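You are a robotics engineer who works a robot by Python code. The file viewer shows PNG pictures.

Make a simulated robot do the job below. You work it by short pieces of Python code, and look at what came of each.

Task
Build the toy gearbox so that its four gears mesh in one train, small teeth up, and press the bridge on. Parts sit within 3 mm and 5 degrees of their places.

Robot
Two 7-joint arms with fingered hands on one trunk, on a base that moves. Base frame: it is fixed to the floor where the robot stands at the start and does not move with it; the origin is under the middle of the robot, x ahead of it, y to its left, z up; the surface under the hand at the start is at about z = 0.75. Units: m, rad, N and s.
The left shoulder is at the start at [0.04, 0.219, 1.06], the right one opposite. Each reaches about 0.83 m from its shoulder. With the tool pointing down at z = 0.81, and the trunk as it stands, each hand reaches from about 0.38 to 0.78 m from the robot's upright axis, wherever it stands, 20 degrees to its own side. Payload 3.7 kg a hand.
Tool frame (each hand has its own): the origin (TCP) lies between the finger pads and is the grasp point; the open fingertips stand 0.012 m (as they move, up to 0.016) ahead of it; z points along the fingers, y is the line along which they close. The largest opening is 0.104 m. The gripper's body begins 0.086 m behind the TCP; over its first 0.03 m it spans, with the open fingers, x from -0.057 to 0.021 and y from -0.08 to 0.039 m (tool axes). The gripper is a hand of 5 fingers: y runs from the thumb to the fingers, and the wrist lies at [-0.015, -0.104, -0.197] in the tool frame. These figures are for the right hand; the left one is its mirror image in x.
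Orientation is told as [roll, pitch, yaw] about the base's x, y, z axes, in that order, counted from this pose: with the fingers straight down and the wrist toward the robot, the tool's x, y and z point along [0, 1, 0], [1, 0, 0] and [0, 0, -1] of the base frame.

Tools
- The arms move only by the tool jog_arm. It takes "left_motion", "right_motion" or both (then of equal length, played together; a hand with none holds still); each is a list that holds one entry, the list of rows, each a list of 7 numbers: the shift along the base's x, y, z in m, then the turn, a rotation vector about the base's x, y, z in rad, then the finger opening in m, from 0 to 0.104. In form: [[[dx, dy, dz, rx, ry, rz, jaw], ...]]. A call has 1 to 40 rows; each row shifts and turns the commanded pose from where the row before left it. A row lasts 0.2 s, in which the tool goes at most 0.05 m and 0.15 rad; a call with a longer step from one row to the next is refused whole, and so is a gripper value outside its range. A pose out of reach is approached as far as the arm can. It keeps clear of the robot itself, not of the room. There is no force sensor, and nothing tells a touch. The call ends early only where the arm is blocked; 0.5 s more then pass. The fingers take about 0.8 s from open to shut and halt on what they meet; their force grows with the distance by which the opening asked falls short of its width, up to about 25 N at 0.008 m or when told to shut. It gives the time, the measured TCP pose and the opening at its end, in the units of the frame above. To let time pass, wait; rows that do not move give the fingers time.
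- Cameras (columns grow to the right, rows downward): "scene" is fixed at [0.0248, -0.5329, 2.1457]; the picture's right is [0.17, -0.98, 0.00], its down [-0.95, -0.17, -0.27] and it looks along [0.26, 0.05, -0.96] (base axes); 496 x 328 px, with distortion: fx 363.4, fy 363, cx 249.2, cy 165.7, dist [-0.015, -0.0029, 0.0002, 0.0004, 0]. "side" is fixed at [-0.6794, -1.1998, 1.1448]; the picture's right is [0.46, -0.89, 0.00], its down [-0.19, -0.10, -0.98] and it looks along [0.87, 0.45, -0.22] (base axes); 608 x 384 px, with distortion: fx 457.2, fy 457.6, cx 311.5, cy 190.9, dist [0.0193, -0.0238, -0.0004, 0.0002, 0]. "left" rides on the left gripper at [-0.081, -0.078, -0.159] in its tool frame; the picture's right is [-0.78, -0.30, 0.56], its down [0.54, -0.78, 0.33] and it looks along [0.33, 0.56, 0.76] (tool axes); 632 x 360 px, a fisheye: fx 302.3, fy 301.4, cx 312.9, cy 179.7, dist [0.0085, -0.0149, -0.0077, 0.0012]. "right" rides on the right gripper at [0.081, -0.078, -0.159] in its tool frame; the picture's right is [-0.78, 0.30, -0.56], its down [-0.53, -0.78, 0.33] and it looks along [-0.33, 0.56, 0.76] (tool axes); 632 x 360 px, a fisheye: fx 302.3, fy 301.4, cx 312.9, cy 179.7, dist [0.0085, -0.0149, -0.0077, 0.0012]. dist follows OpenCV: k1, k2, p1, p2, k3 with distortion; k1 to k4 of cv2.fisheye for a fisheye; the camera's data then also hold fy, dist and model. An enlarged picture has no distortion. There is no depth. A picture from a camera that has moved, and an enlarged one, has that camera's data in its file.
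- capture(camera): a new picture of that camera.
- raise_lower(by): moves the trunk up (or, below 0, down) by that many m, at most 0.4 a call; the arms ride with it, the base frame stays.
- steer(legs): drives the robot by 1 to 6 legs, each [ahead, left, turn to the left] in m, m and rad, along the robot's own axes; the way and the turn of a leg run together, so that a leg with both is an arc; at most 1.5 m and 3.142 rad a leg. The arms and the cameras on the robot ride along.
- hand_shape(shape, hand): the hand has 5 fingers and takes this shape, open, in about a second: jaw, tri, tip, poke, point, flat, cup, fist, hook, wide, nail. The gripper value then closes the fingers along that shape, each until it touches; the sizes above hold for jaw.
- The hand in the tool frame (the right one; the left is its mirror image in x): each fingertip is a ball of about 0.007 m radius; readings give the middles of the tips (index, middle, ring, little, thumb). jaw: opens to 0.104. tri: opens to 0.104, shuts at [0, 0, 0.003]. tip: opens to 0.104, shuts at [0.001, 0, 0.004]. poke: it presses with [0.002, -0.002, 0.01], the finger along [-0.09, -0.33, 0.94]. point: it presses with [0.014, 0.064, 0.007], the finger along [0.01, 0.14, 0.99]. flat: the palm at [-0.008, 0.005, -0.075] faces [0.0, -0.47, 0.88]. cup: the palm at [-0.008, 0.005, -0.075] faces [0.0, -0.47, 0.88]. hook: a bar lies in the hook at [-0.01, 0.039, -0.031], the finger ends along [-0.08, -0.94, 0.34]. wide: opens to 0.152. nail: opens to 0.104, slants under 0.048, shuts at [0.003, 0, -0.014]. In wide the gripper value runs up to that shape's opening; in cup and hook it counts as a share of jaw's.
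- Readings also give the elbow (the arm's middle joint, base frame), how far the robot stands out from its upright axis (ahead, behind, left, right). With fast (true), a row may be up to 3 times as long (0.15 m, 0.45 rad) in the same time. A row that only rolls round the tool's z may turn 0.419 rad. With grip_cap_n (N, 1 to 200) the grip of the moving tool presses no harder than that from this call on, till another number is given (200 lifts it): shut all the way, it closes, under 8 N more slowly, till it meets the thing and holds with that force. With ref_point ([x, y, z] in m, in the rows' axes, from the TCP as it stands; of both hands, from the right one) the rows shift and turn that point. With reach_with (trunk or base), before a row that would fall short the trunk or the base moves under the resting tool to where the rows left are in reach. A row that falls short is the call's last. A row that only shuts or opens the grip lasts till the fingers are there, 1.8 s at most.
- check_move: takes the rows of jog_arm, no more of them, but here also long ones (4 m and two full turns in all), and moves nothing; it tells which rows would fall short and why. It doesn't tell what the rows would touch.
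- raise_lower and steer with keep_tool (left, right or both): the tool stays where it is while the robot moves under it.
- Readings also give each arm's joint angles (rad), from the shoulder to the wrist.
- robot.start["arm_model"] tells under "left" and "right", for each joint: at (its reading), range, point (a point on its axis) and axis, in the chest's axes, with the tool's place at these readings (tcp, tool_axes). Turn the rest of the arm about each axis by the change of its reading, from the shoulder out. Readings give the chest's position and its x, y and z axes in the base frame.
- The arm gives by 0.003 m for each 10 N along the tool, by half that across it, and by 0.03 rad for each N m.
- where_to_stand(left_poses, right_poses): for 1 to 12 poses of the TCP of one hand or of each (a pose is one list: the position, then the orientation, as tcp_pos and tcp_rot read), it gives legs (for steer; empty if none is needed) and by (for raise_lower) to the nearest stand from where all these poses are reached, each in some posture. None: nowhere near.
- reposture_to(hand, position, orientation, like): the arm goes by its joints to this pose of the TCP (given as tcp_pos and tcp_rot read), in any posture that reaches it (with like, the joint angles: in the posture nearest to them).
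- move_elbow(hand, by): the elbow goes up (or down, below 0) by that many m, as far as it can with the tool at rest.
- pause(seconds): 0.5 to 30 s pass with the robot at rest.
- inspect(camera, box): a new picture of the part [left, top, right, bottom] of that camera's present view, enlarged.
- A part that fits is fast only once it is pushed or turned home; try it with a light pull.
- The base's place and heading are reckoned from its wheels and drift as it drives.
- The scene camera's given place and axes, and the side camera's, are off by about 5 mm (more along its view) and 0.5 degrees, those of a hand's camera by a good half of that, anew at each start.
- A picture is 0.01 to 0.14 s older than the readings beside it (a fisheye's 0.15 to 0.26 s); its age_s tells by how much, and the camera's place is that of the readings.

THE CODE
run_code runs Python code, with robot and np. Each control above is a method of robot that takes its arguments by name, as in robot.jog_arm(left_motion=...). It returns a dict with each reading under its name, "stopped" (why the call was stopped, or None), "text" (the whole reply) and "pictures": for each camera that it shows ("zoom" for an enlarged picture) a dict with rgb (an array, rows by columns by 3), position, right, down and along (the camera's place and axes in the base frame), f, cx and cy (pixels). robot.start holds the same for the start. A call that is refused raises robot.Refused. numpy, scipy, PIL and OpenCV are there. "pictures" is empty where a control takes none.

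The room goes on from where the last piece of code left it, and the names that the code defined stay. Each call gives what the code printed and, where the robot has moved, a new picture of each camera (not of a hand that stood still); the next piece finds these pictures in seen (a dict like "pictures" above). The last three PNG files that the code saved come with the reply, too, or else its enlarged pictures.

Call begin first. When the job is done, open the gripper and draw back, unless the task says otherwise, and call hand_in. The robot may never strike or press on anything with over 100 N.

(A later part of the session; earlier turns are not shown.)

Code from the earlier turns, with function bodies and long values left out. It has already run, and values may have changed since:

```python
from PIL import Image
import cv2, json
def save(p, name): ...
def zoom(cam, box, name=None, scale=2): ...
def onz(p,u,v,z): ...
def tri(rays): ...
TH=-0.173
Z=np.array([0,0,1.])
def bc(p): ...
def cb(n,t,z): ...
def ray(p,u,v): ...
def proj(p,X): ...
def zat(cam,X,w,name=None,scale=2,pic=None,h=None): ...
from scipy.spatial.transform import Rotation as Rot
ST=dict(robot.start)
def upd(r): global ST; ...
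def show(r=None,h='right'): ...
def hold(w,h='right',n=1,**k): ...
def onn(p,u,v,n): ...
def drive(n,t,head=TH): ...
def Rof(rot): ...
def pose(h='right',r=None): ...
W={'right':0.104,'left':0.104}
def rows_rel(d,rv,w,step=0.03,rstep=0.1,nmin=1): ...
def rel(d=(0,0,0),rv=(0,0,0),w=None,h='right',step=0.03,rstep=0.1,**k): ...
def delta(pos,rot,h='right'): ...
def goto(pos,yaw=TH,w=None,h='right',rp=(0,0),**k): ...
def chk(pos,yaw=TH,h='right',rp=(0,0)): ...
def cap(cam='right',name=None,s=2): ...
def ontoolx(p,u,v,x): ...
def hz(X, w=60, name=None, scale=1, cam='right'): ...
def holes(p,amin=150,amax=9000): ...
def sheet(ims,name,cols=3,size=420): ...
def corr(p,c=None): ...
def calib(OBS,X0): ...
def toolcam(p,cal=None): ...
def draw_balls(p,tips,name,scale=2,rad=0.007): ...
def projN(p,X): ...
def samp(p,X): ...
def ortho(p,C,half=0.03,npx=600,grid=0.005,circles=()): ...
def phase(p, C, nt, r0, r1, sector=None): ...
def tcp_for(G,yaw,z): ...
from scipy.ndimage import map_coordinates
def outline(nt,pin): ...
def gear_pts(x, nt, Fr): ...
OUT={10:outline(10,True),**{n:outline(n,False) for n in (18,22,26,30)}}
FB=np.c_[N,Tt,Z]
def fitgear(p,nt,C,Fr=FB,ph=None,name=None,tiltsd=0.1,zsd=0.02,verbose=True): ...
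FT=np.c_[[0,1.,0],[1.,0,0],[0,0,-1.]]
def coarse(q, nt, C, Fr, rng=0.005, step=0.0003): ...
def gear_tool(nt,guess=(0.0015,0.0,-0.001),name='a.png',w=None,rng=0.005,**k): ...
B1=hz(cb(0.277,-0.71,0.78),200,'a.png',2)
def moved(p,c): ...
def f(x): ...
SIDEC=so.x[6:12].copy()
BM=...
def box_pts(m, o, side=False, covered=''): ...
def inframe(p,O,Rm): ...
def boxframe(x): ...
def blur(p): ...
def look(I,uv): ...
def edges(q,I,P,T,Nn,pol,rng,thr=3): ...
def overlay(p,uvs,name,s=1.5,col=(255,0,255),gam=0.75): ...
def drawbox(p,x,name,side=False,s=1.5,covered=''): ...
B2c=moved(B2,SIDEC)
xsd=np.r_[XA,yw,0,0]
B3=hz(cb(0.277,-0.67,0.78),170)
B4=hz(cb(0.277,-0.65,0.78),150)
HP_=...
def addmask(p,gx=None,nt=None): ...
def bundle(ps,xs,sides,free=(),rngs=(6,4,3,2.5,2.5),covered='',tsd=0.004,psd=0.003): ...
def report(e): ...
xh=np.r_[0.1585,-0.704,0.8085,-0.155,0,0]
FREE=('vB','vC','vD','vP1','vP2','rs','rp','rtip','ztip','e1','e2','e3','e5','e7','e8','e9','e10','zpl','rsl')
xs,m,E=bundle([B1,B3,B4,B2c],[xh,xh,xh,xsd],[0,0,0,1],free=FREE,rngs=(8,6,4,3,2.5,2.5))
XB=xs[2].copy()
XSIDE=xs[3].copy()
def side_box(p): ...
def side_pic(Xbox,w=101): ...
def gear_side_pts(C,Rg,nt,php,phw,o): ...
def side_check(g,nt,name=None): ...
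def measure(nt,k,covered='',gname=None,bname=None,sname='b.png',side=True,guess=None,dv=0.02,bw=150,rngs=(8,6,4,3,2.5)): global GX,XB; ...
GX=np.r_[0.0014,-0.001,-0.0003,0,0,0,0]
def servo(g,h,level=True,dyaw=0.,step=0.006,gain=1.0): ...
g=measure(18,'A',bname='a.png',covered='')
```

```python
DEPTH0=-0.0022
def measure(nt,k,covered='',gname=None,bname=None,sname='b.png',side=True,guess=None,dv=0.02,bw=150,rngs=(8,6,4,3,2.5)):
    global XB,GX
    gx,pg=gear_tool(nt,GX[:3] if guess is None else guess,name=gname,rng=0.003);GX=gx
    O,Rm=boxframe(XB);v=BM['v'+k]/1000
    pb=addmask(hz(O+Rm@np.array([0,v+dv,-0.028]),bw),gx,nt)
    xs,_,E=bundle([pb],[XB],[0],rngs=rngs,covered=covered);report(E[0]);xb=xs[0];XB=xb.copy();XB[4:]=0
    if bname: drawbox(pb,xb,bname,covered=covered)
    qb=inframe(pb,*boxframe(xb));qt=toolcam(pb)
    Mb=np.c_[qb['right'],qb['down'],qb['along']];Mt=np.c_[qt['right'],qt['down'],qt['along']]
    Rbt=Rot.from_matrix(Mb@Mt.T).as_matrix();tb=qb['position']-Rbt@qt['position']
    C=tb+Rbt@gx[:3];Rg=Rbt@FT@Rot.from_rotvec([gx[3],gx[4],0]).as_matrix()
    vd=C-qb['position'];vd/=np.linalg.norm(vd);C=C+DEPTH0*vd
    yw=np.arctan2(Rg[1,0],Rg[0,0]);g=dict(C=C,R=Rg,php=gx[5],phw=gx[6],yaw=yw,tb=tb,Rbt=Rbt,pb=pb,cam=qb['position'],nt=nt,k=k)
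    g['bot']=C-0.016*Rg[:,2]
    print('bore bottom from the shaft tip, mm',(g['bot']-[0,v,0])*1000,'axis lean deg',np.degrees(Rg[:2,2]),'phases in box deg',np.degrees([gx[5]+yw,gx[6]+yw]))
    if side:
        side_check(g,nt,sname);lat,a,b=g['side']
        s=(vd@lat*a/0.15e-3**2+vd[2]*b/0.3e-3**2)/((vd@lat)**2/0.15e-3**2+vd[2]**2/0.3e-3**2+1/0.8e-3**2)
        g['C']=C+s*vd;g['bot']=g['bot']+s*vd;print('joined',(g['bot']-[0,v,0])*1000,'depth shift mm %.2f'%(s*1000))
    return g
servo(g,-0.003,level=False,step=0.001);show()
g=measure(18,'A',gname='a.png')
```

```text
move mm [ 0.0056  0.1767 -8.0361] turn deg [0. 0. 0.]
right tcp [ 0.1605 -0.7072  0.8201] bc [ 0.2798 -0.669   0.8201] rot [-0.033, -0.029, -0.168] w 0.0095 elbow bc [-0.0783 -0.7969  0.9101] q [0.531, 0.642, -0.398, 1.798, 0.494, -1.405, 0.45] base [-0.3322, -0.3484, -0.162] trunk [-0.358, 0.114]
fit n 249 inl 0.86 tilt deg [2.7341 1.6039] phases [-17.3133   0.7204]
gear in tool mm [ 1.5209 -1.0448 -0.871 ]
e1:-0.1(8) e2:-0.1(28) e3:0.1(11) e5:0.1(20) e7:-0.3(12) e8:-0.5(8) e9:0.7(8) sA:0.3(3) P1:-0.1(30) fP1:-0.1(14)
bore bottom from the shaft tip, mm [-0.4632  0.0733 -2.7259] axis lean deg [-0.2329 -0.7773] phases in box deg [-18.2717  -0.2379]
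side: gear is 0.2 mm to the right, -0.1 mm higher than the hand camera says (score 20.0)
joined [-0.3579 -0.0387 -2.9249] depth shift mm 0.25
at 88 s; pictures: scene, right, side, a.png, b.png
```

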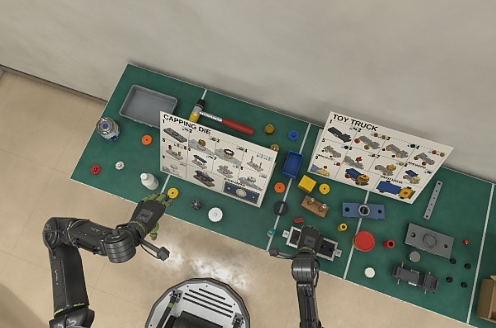

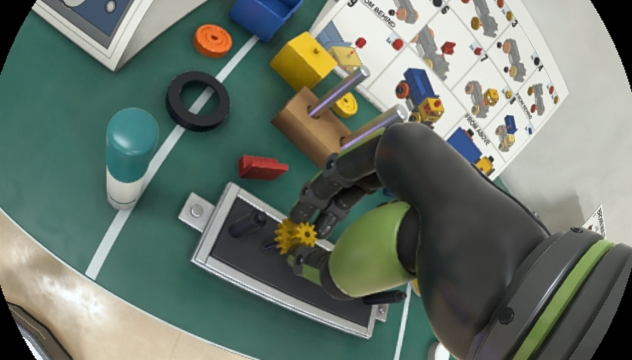

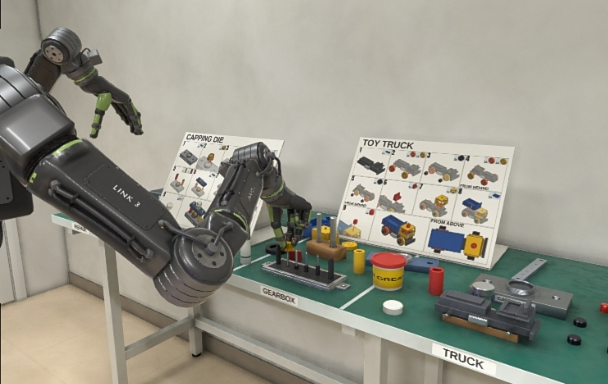

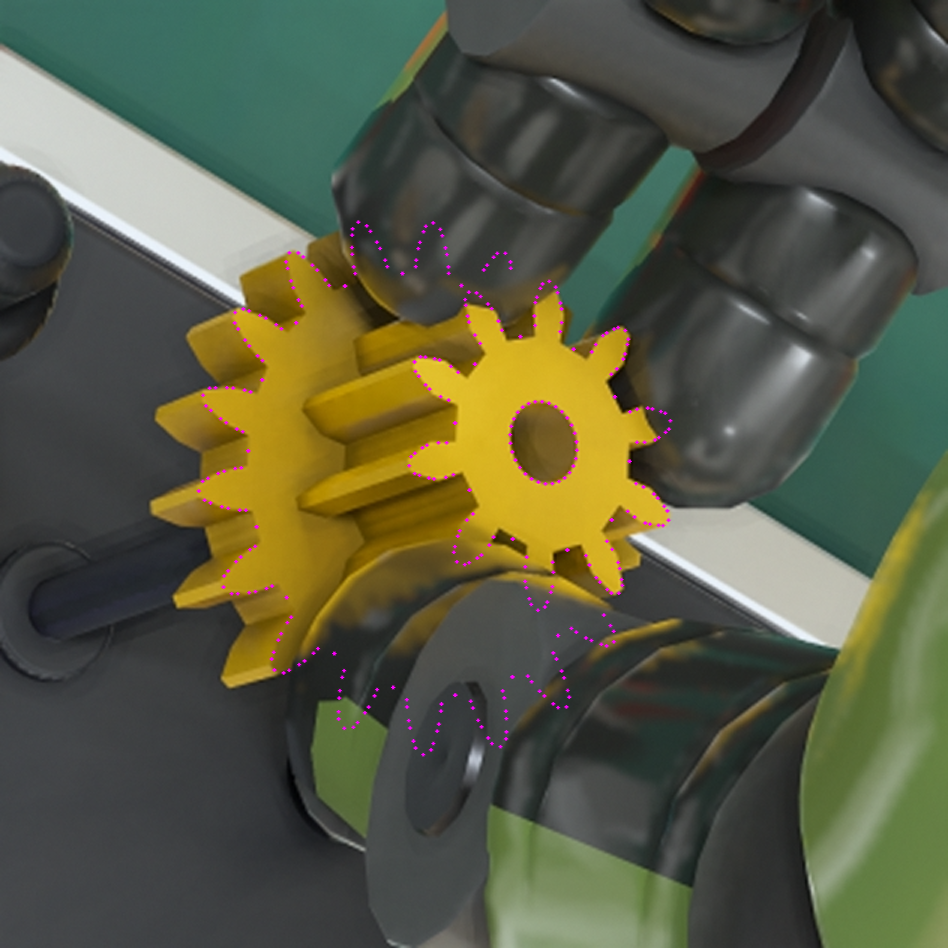

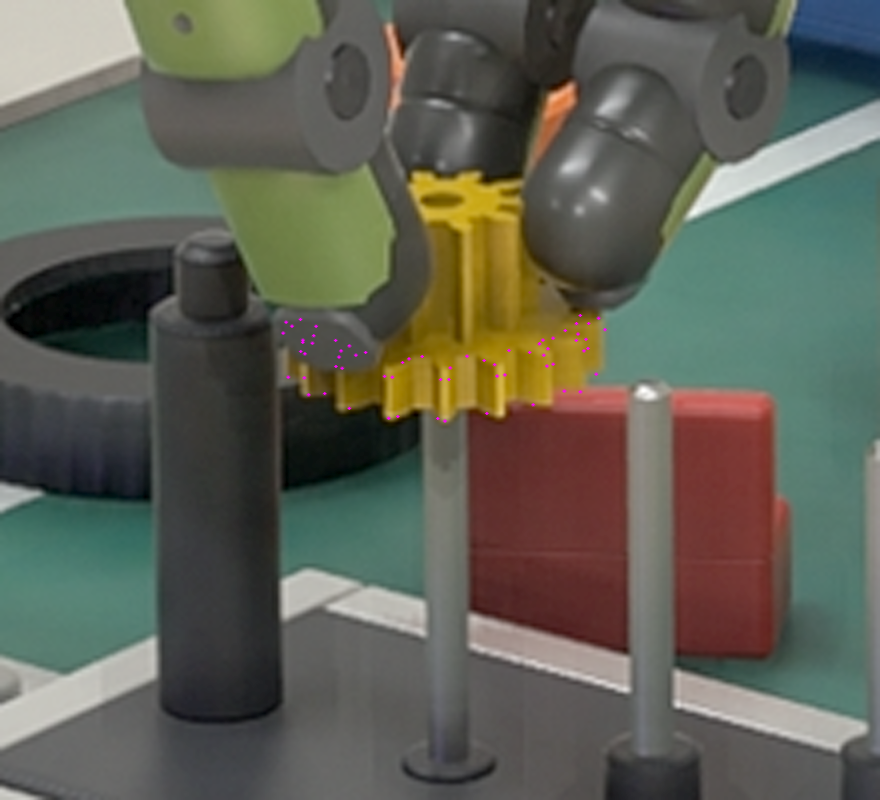

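```python
r=rel([0,0,-0.016],step=0.002);r=hold(0.0);show()
g=measure(18,'A',gname='a.png')
```

```text
right tcp [ 0.1596 -0.7082  0.804 ] bc [ 0.2791 -0.6702  0.804 ] rot [-0.033, -0.029, -0.168] w 0.0095 elbow bc [-0.0847 -0.7971  0.8986] q [0.504, 0.637, -0.405, 1.777, 0.476, -1.363, 0.449] base [-0.3322, -0.3484, -0.162] trunk [-0.358, 0.114]
fit n 248 inl 0.83 tilt deg [1.7464 2.2751] phases [-17.1677   0.6372]
gear in tool mm [ 1.6184 -1.0956 -1.0224]
e1:-1.2(5) e2:-0.1(25) e3:1.6(10) e5:0.6(20) e7:-0.2(12) e8:0.3(8) e9:0.4(8) P1:-0.1(30) fP1:0.3(14)
bore bottom from the shaft tip, mm [ -0.2026  -0.3218 -19.293 ] axis lean deg [0.6036 0.0443] phases in box deg [-18.1566  -0.3517]
side: gear is 0.1 mm to the right, 0.5 mm higher than the hand camera says (score 18.6)
joined [ -0.2312  -0.2915 -19.2387] depth shift mm -0.07
at 90 s; pictures: scene, right, side, a.png, b.png
```

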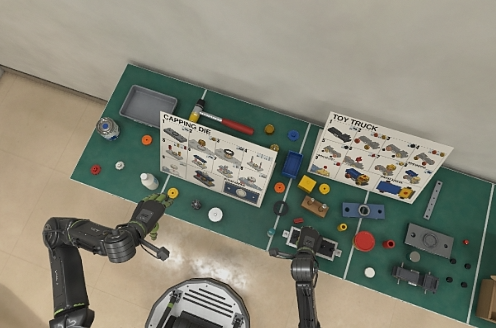

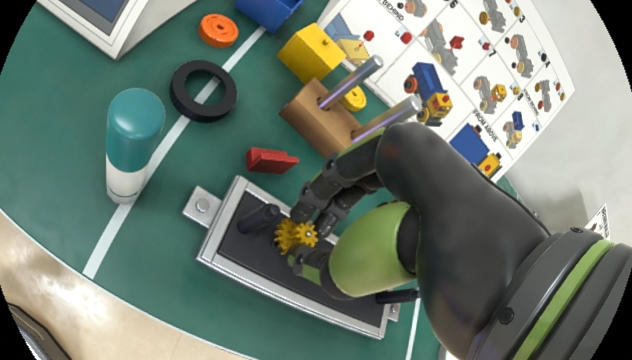

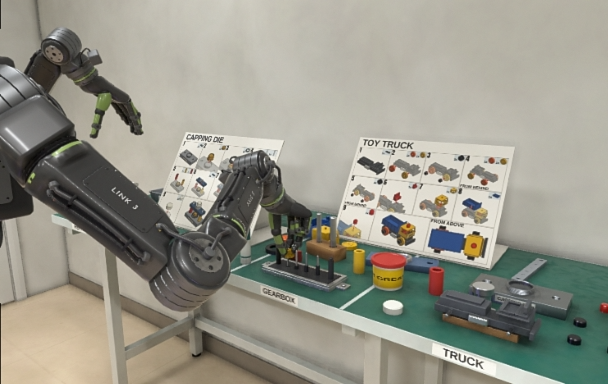

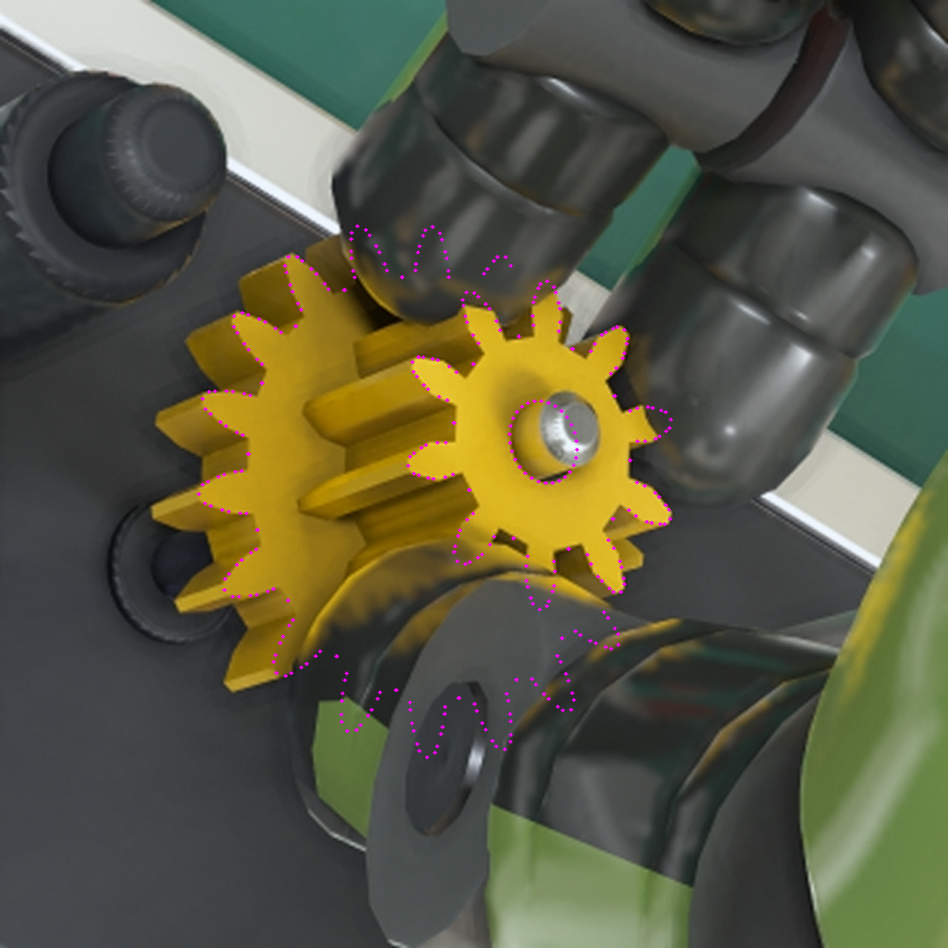

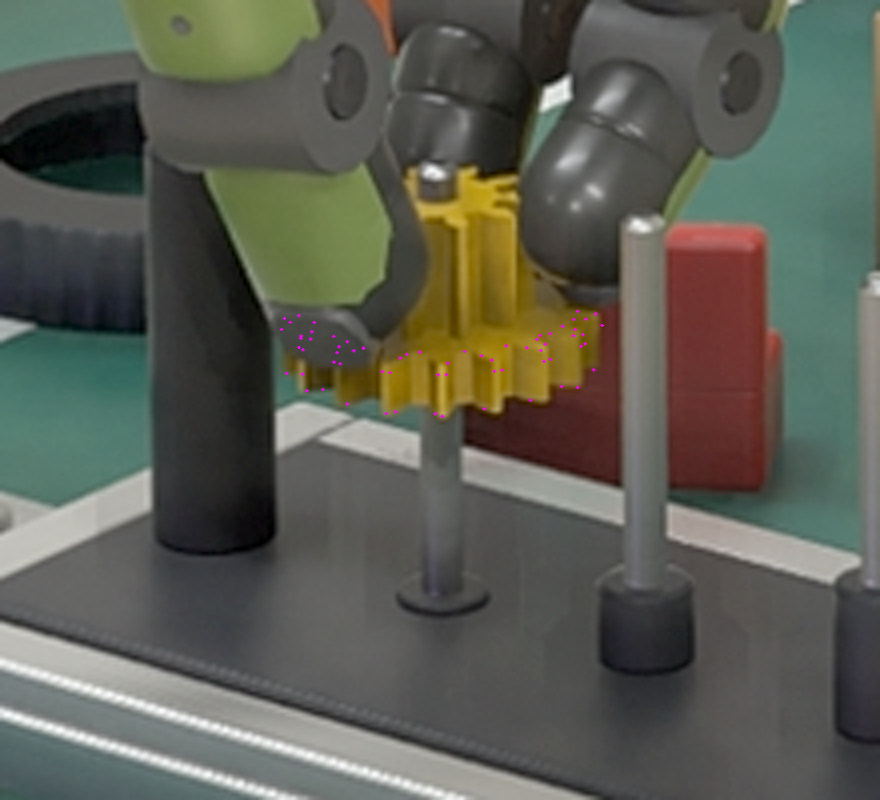

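```python
r=rel([0,0,-0.0215],step=0.002);r=hold(0.0);show()
p=side_pic(np.array([0,-0.01,-0.015]));Image.fromarray(p['rgb']).resize((1216,768),Image.LANCZOS).save('a.png')
gx,_=gear_tool(18,GX[:3],name=None)
```

```text
right tcp [ 0.1594 -0.707   0.7817] bc [ 0.2787 -0.669   0.7817] rot [-0.033, -0.029, -0.168] w 0.0095 elbow bc [-0.0874 -0.7924  0.8957] q [0.469, 0.627, -0.414, 1.747, 0.452, -1.306, 0.449] base [-0.3322, -0.3484, -0.162] trunk [-0.358, 0.114]
fit n 255 inl 0.84 tilt deg [1.9963 2.1617] phases [-17.1348   0.7076]
gear in tool mm [ 1.6848 -1.2332 -1.1514]
at 93 s; pictures: scene, right, side, a.png
```

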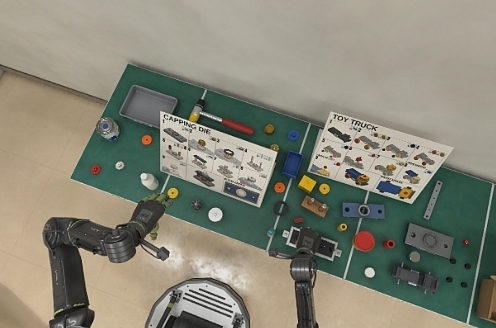

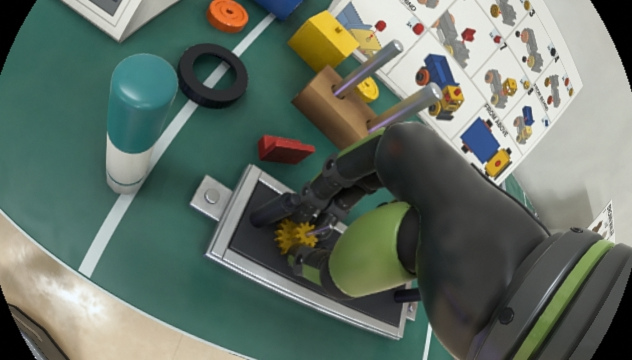

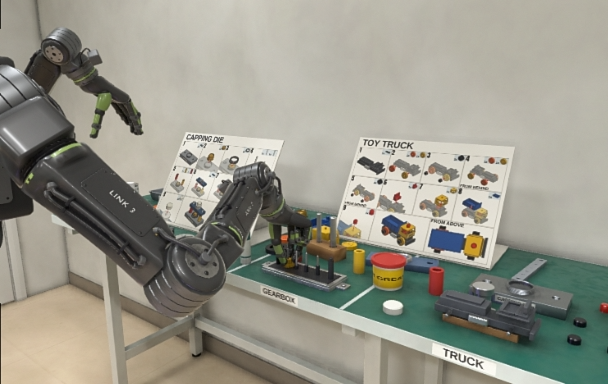

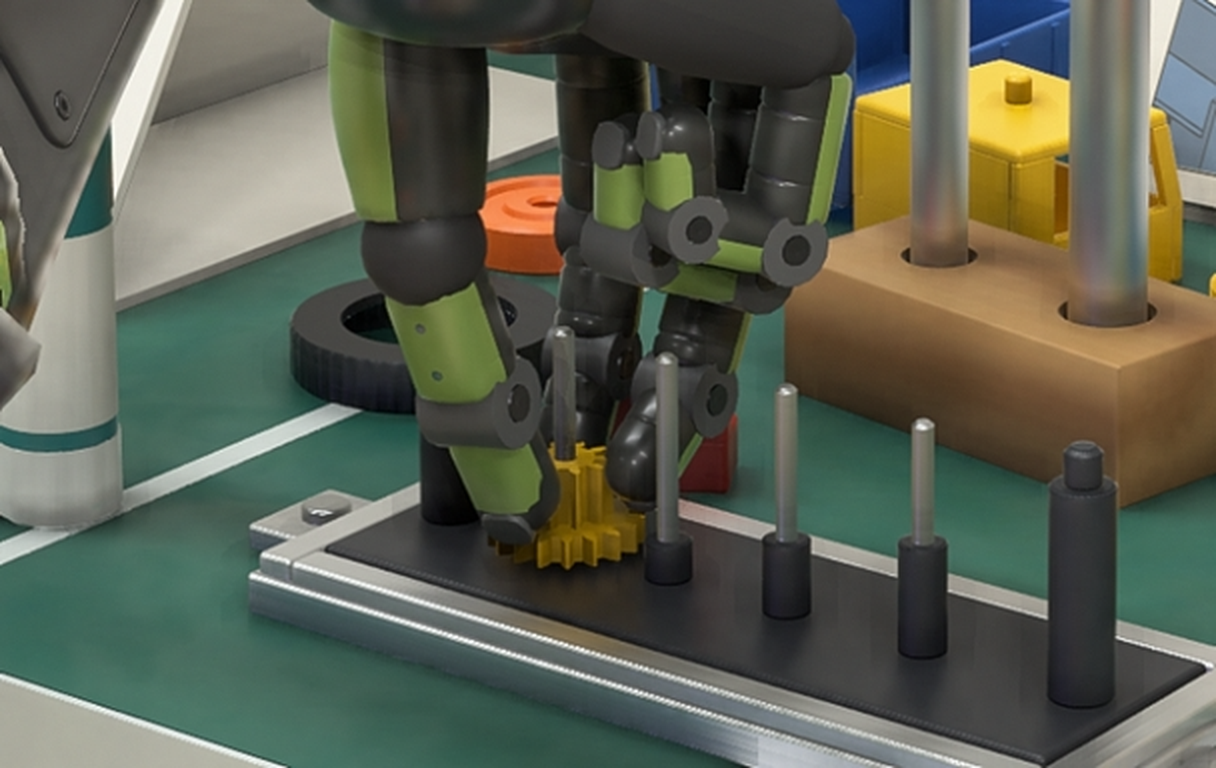

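```python
r=rel(w=0.024);r=hold(0.024,n=2)
r=rel([0,0,0.075],step=0.008);r=hold(0.024);show()
p=side_pic(np.array([0,-0.03,-0.02]));Image.fromarray(p['rgb']).resize((1216,768),Image.LANCZOS).save('a.png')
```

```text
right tcp [ 0.1598 -0.707   0.8575] bc [ 0.2791 -0.6689  0.8575] rot [-0.034, -0.029, -0.168] w 0.023 elbow bc [-0.0603 -0.7978  0.9192] q [0.6, 0.648, -0.38, 1.833, 0.532, -1.506, 0.447] base [-0.3322, -0.3484, -0.162] trunk [-0.358, 0.114]
at 98 s; pictures: scene, right, side, a.png
```

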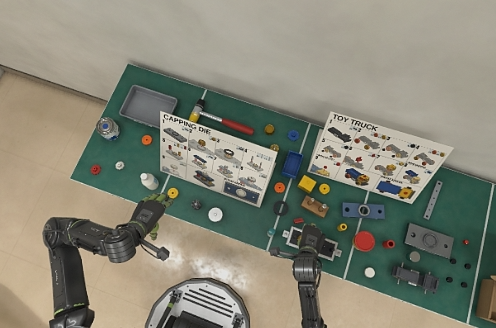

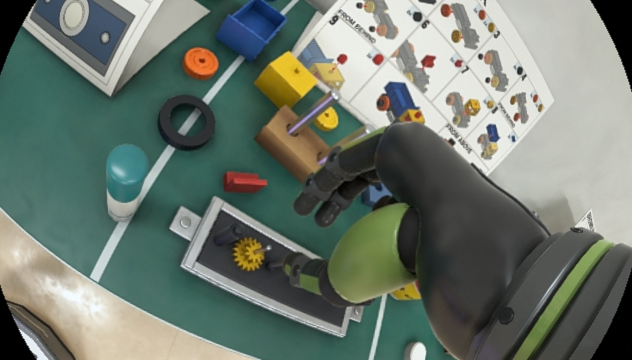

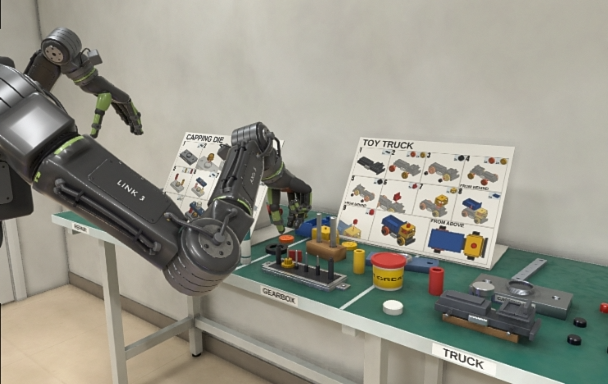

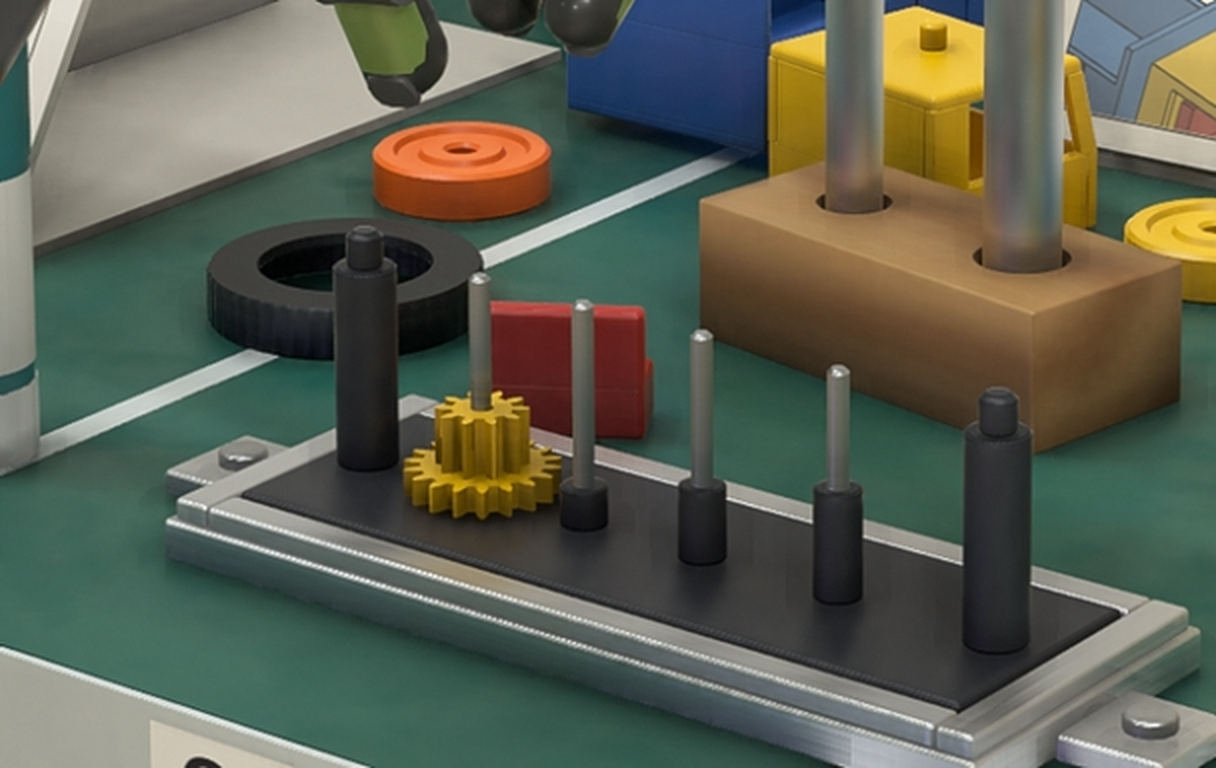

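```python
r=goto(cb(0.265,-0.668,0.95),TH,w=0.032,step=0.02)
drive(-0.26,0.365);show()
G=cb(0.305,0.105,0.767)
p=hz(G,110,'a.png');print(holes(p,amin=40)[:3])
```

```text
base bc [-0.2568  0.3703  0.    ] -0.177
right tcp [0.2875 0.046  0.9493] bc [0.2753 0.0948 0.9493] rot [0.007, 0.001, -0.189] w 0.0304 elbow bc [-0.0205 -0.0322  0.9542] q [0.794, 0.651, -0.326, 1.883, 0.675, -1.765, 0.463] base [-0.1892, 0.409, -0.177] trunk [-0.358, 0.114]
[array([323.6429, 288.6606,  18.588 ,  18.9465, 224.    ,   0.0276,
         9.    ])]
at 104 s; pictures: scene, right, left, side, a.png
```

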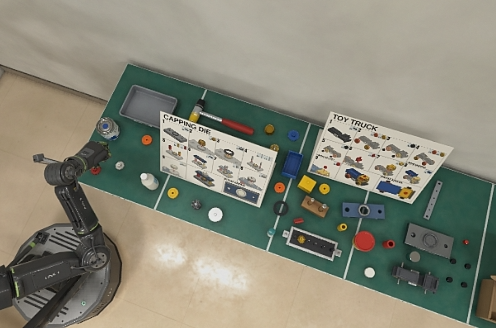

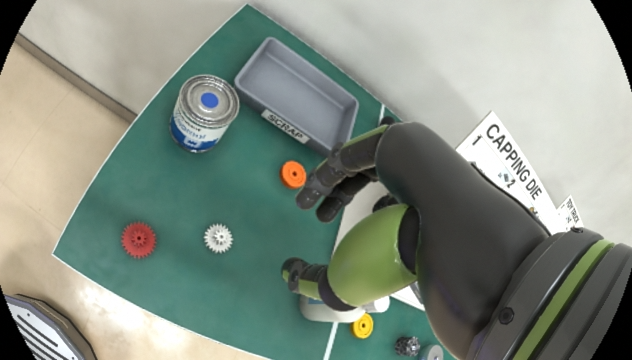

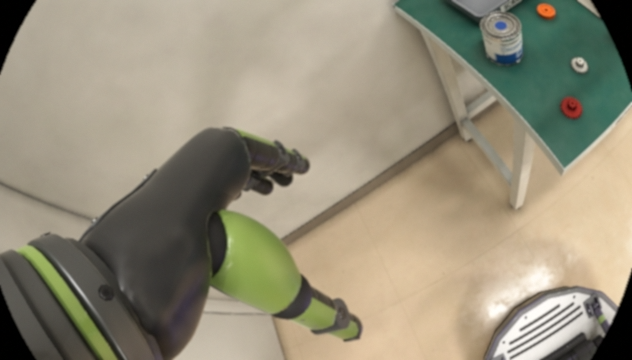

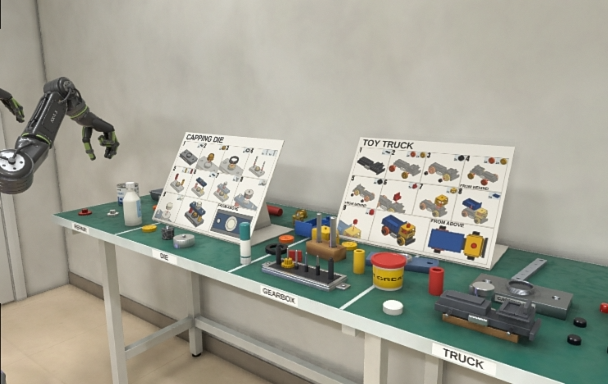

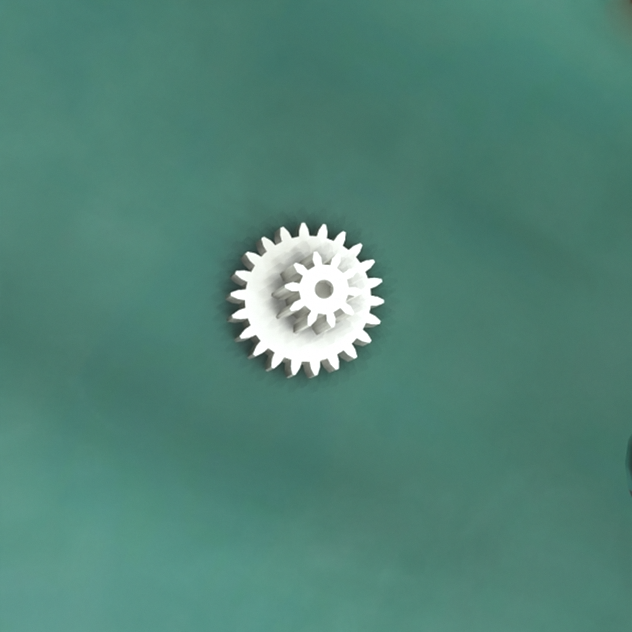

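```python
def wrap(a,per): return (a+per/2)%per-per/2
def approach(nt,G,yaw0=TH,w=110):
    p=hz(G,w);C=coarse(p,nt,onz(p,*min(holes(p,amin=40),key=lambda h:np.hypot(*(h[:2]-projN(p,G))))[:2],0.767),FB,0.002)
    x=fitgear(p,nt,C,zsd=0.0005);G=x[:3];print('gear',bc(G))
    yaw=yaw0+wrap(TH+x[5]+np.pi/10-yaw0,np.pi/5);print('yaw',yaw)
    t=G-Rof([0,0,yaw])@np.array([0.0012,0,0]);return t,yaw
def lower_on(nt,zt=0.0003):
    x,p=gear_tool(nt,(0.0012,0,0.022),name=None)
    tp,tR=pose();d=tR@(x[:3]-[0.0012,-0.0003,zt]);print(d)
    rel([d[0],d[1],0]);rel([0,0,d[2]],step=0.004);hold(W['right']);show()
    return gear_tool(nt,(0.0012,0,zt))[0]
t,yaw=approach(22,G)
r=goto([t[0],t[1],0.88],yaw,step=0.02);r=goto([t[0],t[1],0.79],yaw,step=0.015);r=hold(0.032);show()
x=lower_on(22)
```

```text
fit n 506 inl 1.00 tilt deg [0.018  0.1039] phases [ 4.3719 -0.5564]
gear [0.3002 0.1101 0.7688]
yaw -0.4108556768669371
right tcp [0.3125 0.0566 0.7893] bc [0.2981 0.1095 0.7893] rot [0.004, -0.002, -0.408] w 0.0304 elbow bc [-0.0565 -0.0035  0.8902] q [0.545, 0.543, -0.463, 1.716, 0.321, -1.449, 0.682] base [-0.1892, 0.409, -0.177] trunk [-0.358, 0.114]
fit n 435 inl 0.92 tilt deg [-0.1431  0.2973] phases [-18.2292  -3.4467]
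gear in tool mm [-0.3579  3.02   21.2055]
[ 0.0025 -0.0027 -0.0209]
right tcp [0.3162 0.0542 0.7694] bc [0.3022 0.1078 0.7694] rot [0.004, 0.0, -0.408] w 0.0304 elbow bc [-0.0618  0.0001  0.8881] q [0.522, 0.534, -0.469, 1.669, 0.304, -1.386, 0.681] base [-0.1892, 0.409, -0.177] trunk [-0.358, 0.114]
fit n 432 inl 0.89 tilt deg [-0.1195  0.2931] phases [-18.1825  -3.4042]
gear in tool mm [ 1.0956 -0.3011  0.5809]
at 110 s; pictures: scene, right, side, a.png
```

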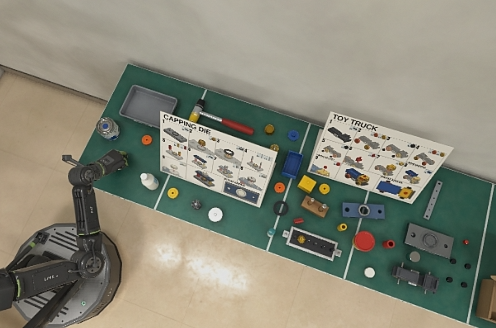

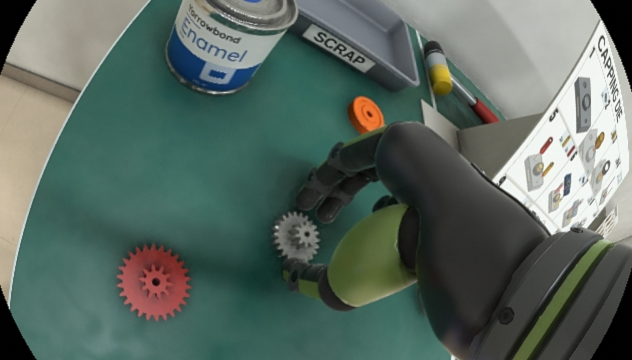

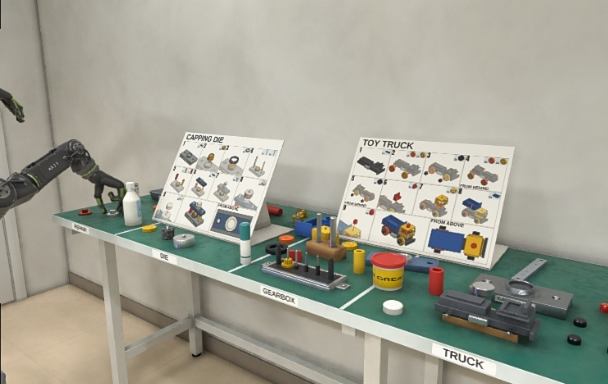

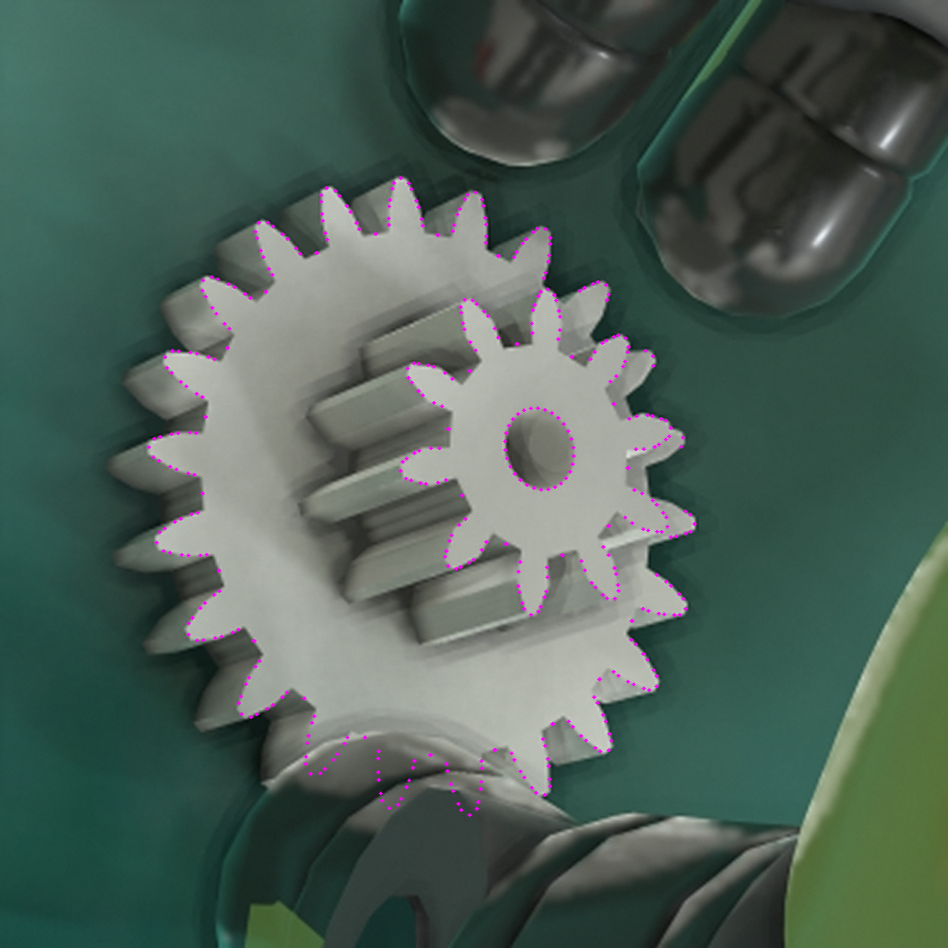

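```python
def grab(nt):
    rel(w=0.023,grip_cap_n=5);hold(0.023)
    x,p=gear_tool(nt,(0.0012,0,0),name=None)
    rel(w=0.0,grip_cap_n=5);hold(0.0,n=2)
    x,p=gear_tool(nt,(0.0015,-0.001,0),name=None)
    rel([0,0,0.024],step=0.006);hold(0.0);show()
    x,p=gear_tool(nt,x[:3],name='a.png');print(ST['right_fingertips']);return x
r=rel([0,0,-0.0006])
GX=grab(22)
```

```text
fit n 385 inl 0.86 tilt deg [-0.1625  0.4101] phases [-18.2431  -3.4215]
gear in tool mm [ 1.4728 -0.3772  0.5131]
fit n 296 inl 0.76 tilt deg [-0.061   0.4514] phases [-17.068   -2.3417]
gear in tool mm [ 1.1398 -0.6916  0.3198]
right tcp [0.3167 0.0533 0.7922] bc [0.3028 0.107  0.7922] rot [0.005, -0.002, -0.408] w 0.0072 elbow bc [-0.0554 -0.0008  0.8951] q [0.555, 0.541, -0.456, 1.705, 0.326, -1.449, 0.672] base [-0.1892, 0.409, -0.177] trunk [-0.358, 0.114]
fit n 283 inl 0.78 tilt deg [0.2558 0.4454] phases [-17.2448  -2.4545]
gear in tool mm [ 1.115  -0.7124  0.4747]
[[0.0082, 0.0114, 0.0041], [-0.0092, 0.0121, 0.0041], [-0.0255, -0.0064, -0.0643], [-0.0369, -0.0057, -0.0691], [0.0007, -0.0132, 0.0036]]
at 115 s; pictures: scene, right, side, a.png
```

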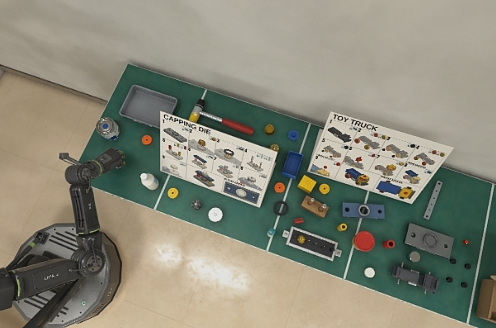

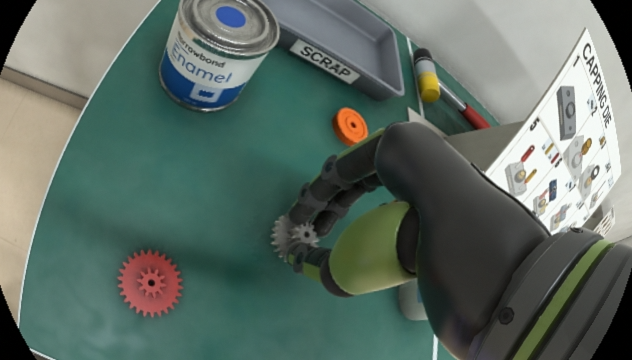

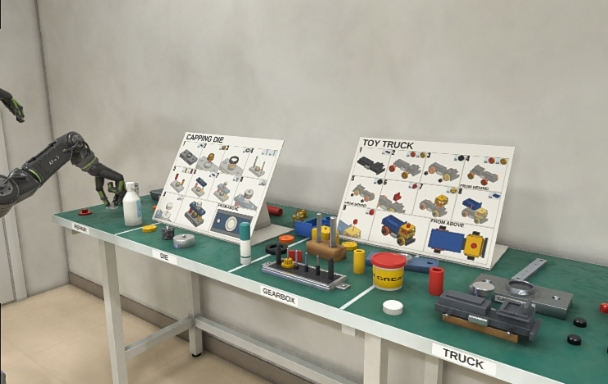

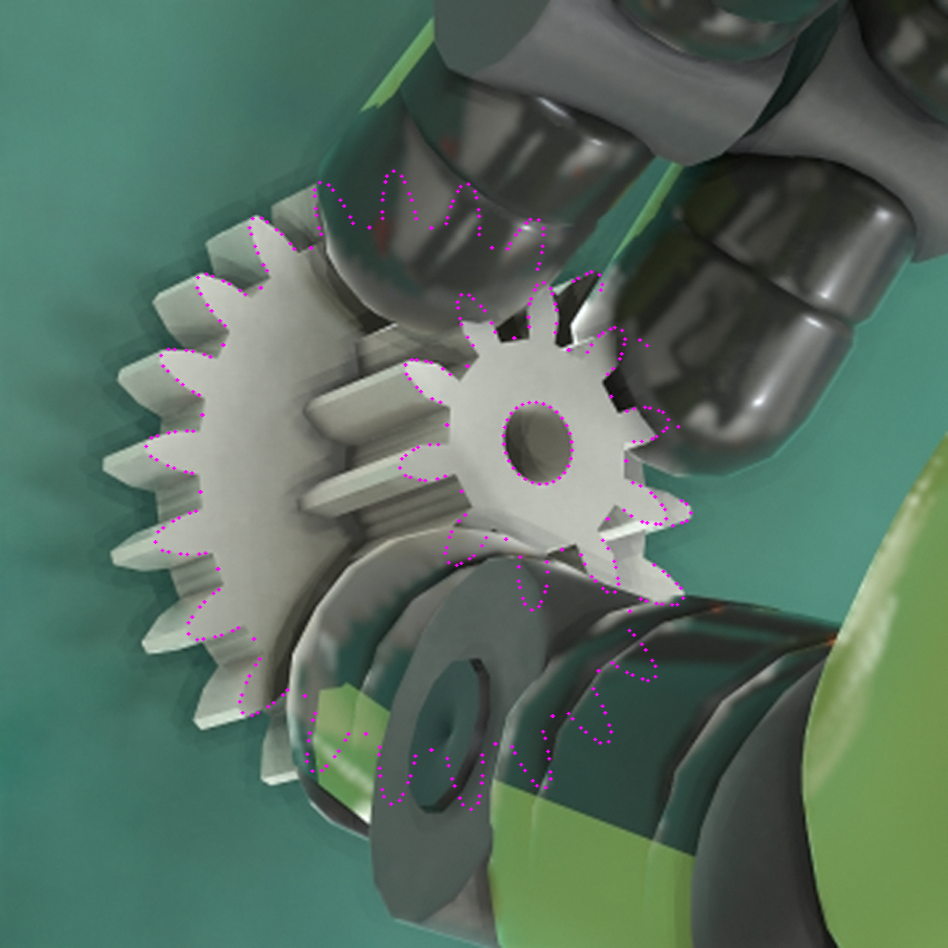

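```python
def findbox(nt,covered,name='a.png',dv=-0.02,w=190):
    global XB
    O,Rm=boxframe(XB);p=addmask(hz(O+Rm@np.array([0,dv,-0.03]),w),GX if nt else None,nt)
    I=cv2.GaussianBlur(p['rgb'].astype(np.float32).mean(2),(0,0),2.0);best=(-1e9,)
    for dyaw in (-0.02,-0.01,0,0.01,0.02):
        x=XB.copy();x[3]+=dyaw;q=inframe(p,*boxframe(x));P,T,Nn,pol,tag=box_pts(BM,q['position']*1000,False,covered);s=pol==1;P,Nn=P[s],Nn[s]
        for a in np.arange(-0.02,0.0201,0.001):
            bs=np.arange(-0.02,0.0201,0.001);PP=P[None]+np.c_[bs*0+a,bs,bs*0][:,None,:]
            u0=projN(q,PP-Nn*0.0008);u1=projN(q,PP+Nn*0.0008)
            d=map_coordinates(I,[u0[...,1],u0[...,0]],order=1,mode='nearest')-map_coordinates(I,[u1[...,1],u1[...,0]],order=1,mode='nearest')
            sc=np.clip(d,-40,40).mean(1);k=sc.argmax()
            if sc[k]>best[0]: best=(sc[k],x,a,bs[k])
    x=best[1].copy();x[:3]+=boxframe(x)[1]@[best[2],best[3],0]
    xs,_,E=bundle([p],[x],[0],covered=covered);report(E[0]);drawbox(p,xs[0],name,covered=covered);XB=xs[0].copy();XB[4:]=0;print('box',XB,bc(XB[:3]))
    return p,xs[0]
ZTOP={'A':-0.0255,'B':-0.0188,'C':-0.0121,'D':-0.0054}
def seated(k,nt,xb=None,name=None,w=64):
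    xb=XB if xb is None else xb
    O,Rm=boxframe(xb);C=np.array([0,BM['v'+k]/1000,ZTOP[k]]);p=hz(O+Rm@(C-[0,0,0.005]),w);q=inframe(p,O,Rm)
    C=coarse(q,nt,C,np.eye(3),0.0015);x=fitgear(q,nt,C,np.eye(3),name=name,tiltsd=0.01,zsd=0.001);print(k,'top centre in box mm',x[:3]*1000);return x
r=rel([0,0,0.06],step=0.015)
r=goto(cb(0.275,0.095,0.95),TH,step=0.02)
drive(-0.265,-0.41)
r=goto(cb(0.283,-0.72,0.87),TH,step=0.02);r=hold(0.0);show()
p,xb=findbox(22,'A')
xA=seated('A',18,xb,'b.png')
```

```text
base bc [-0.2684 -0.4233  0.    ] -0.183
right tcp [ 0.1534 -0.7592  0.8683] bc [ 0.2818 -0.7215  0.8683] rot [0.002, 0.004, -0.175] w 0.0073 elbow bc [-0.0618 -0.8337  0.9276] q [0.644, 0.661, -0.339, 1.761, 0.625, -1.517, 0.377] base [-0.3373, -0.3708, -0.183] trunk [-0.358, 0.114]
e1:0.5(26) e2:-1.3(40) e3:-0.5(25) e5:0.5(20) e10:-0.7(6) e7:-0.1(12) e8:-0.3(8) e9:0.7(8) sB:0.3(11) tB:0.9(23) lB:0.4(6) fB:-0.2(10) sC:0.1(17) tC:0.1(24) lC:-0.1(9) fC:-0.1(10) lD:-0.0(8) fD:-0.1(10) P1:-0.1(32) fP1:-0.5(14)
box [ 0.164  -0.7031  0.8099 -0.1519  0.      0.    ] [ 0.2826 -0.6644  0.8099]
fit n 393 inl 0.93 tilt deg [0.0819 0.2898] phases [17.0643 -0.9171]
A top centre in box mm [  0.7855  -0.6098 -28.3157]
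at 124 s; pictures: scene, right, left, side, a.png, b.png
```

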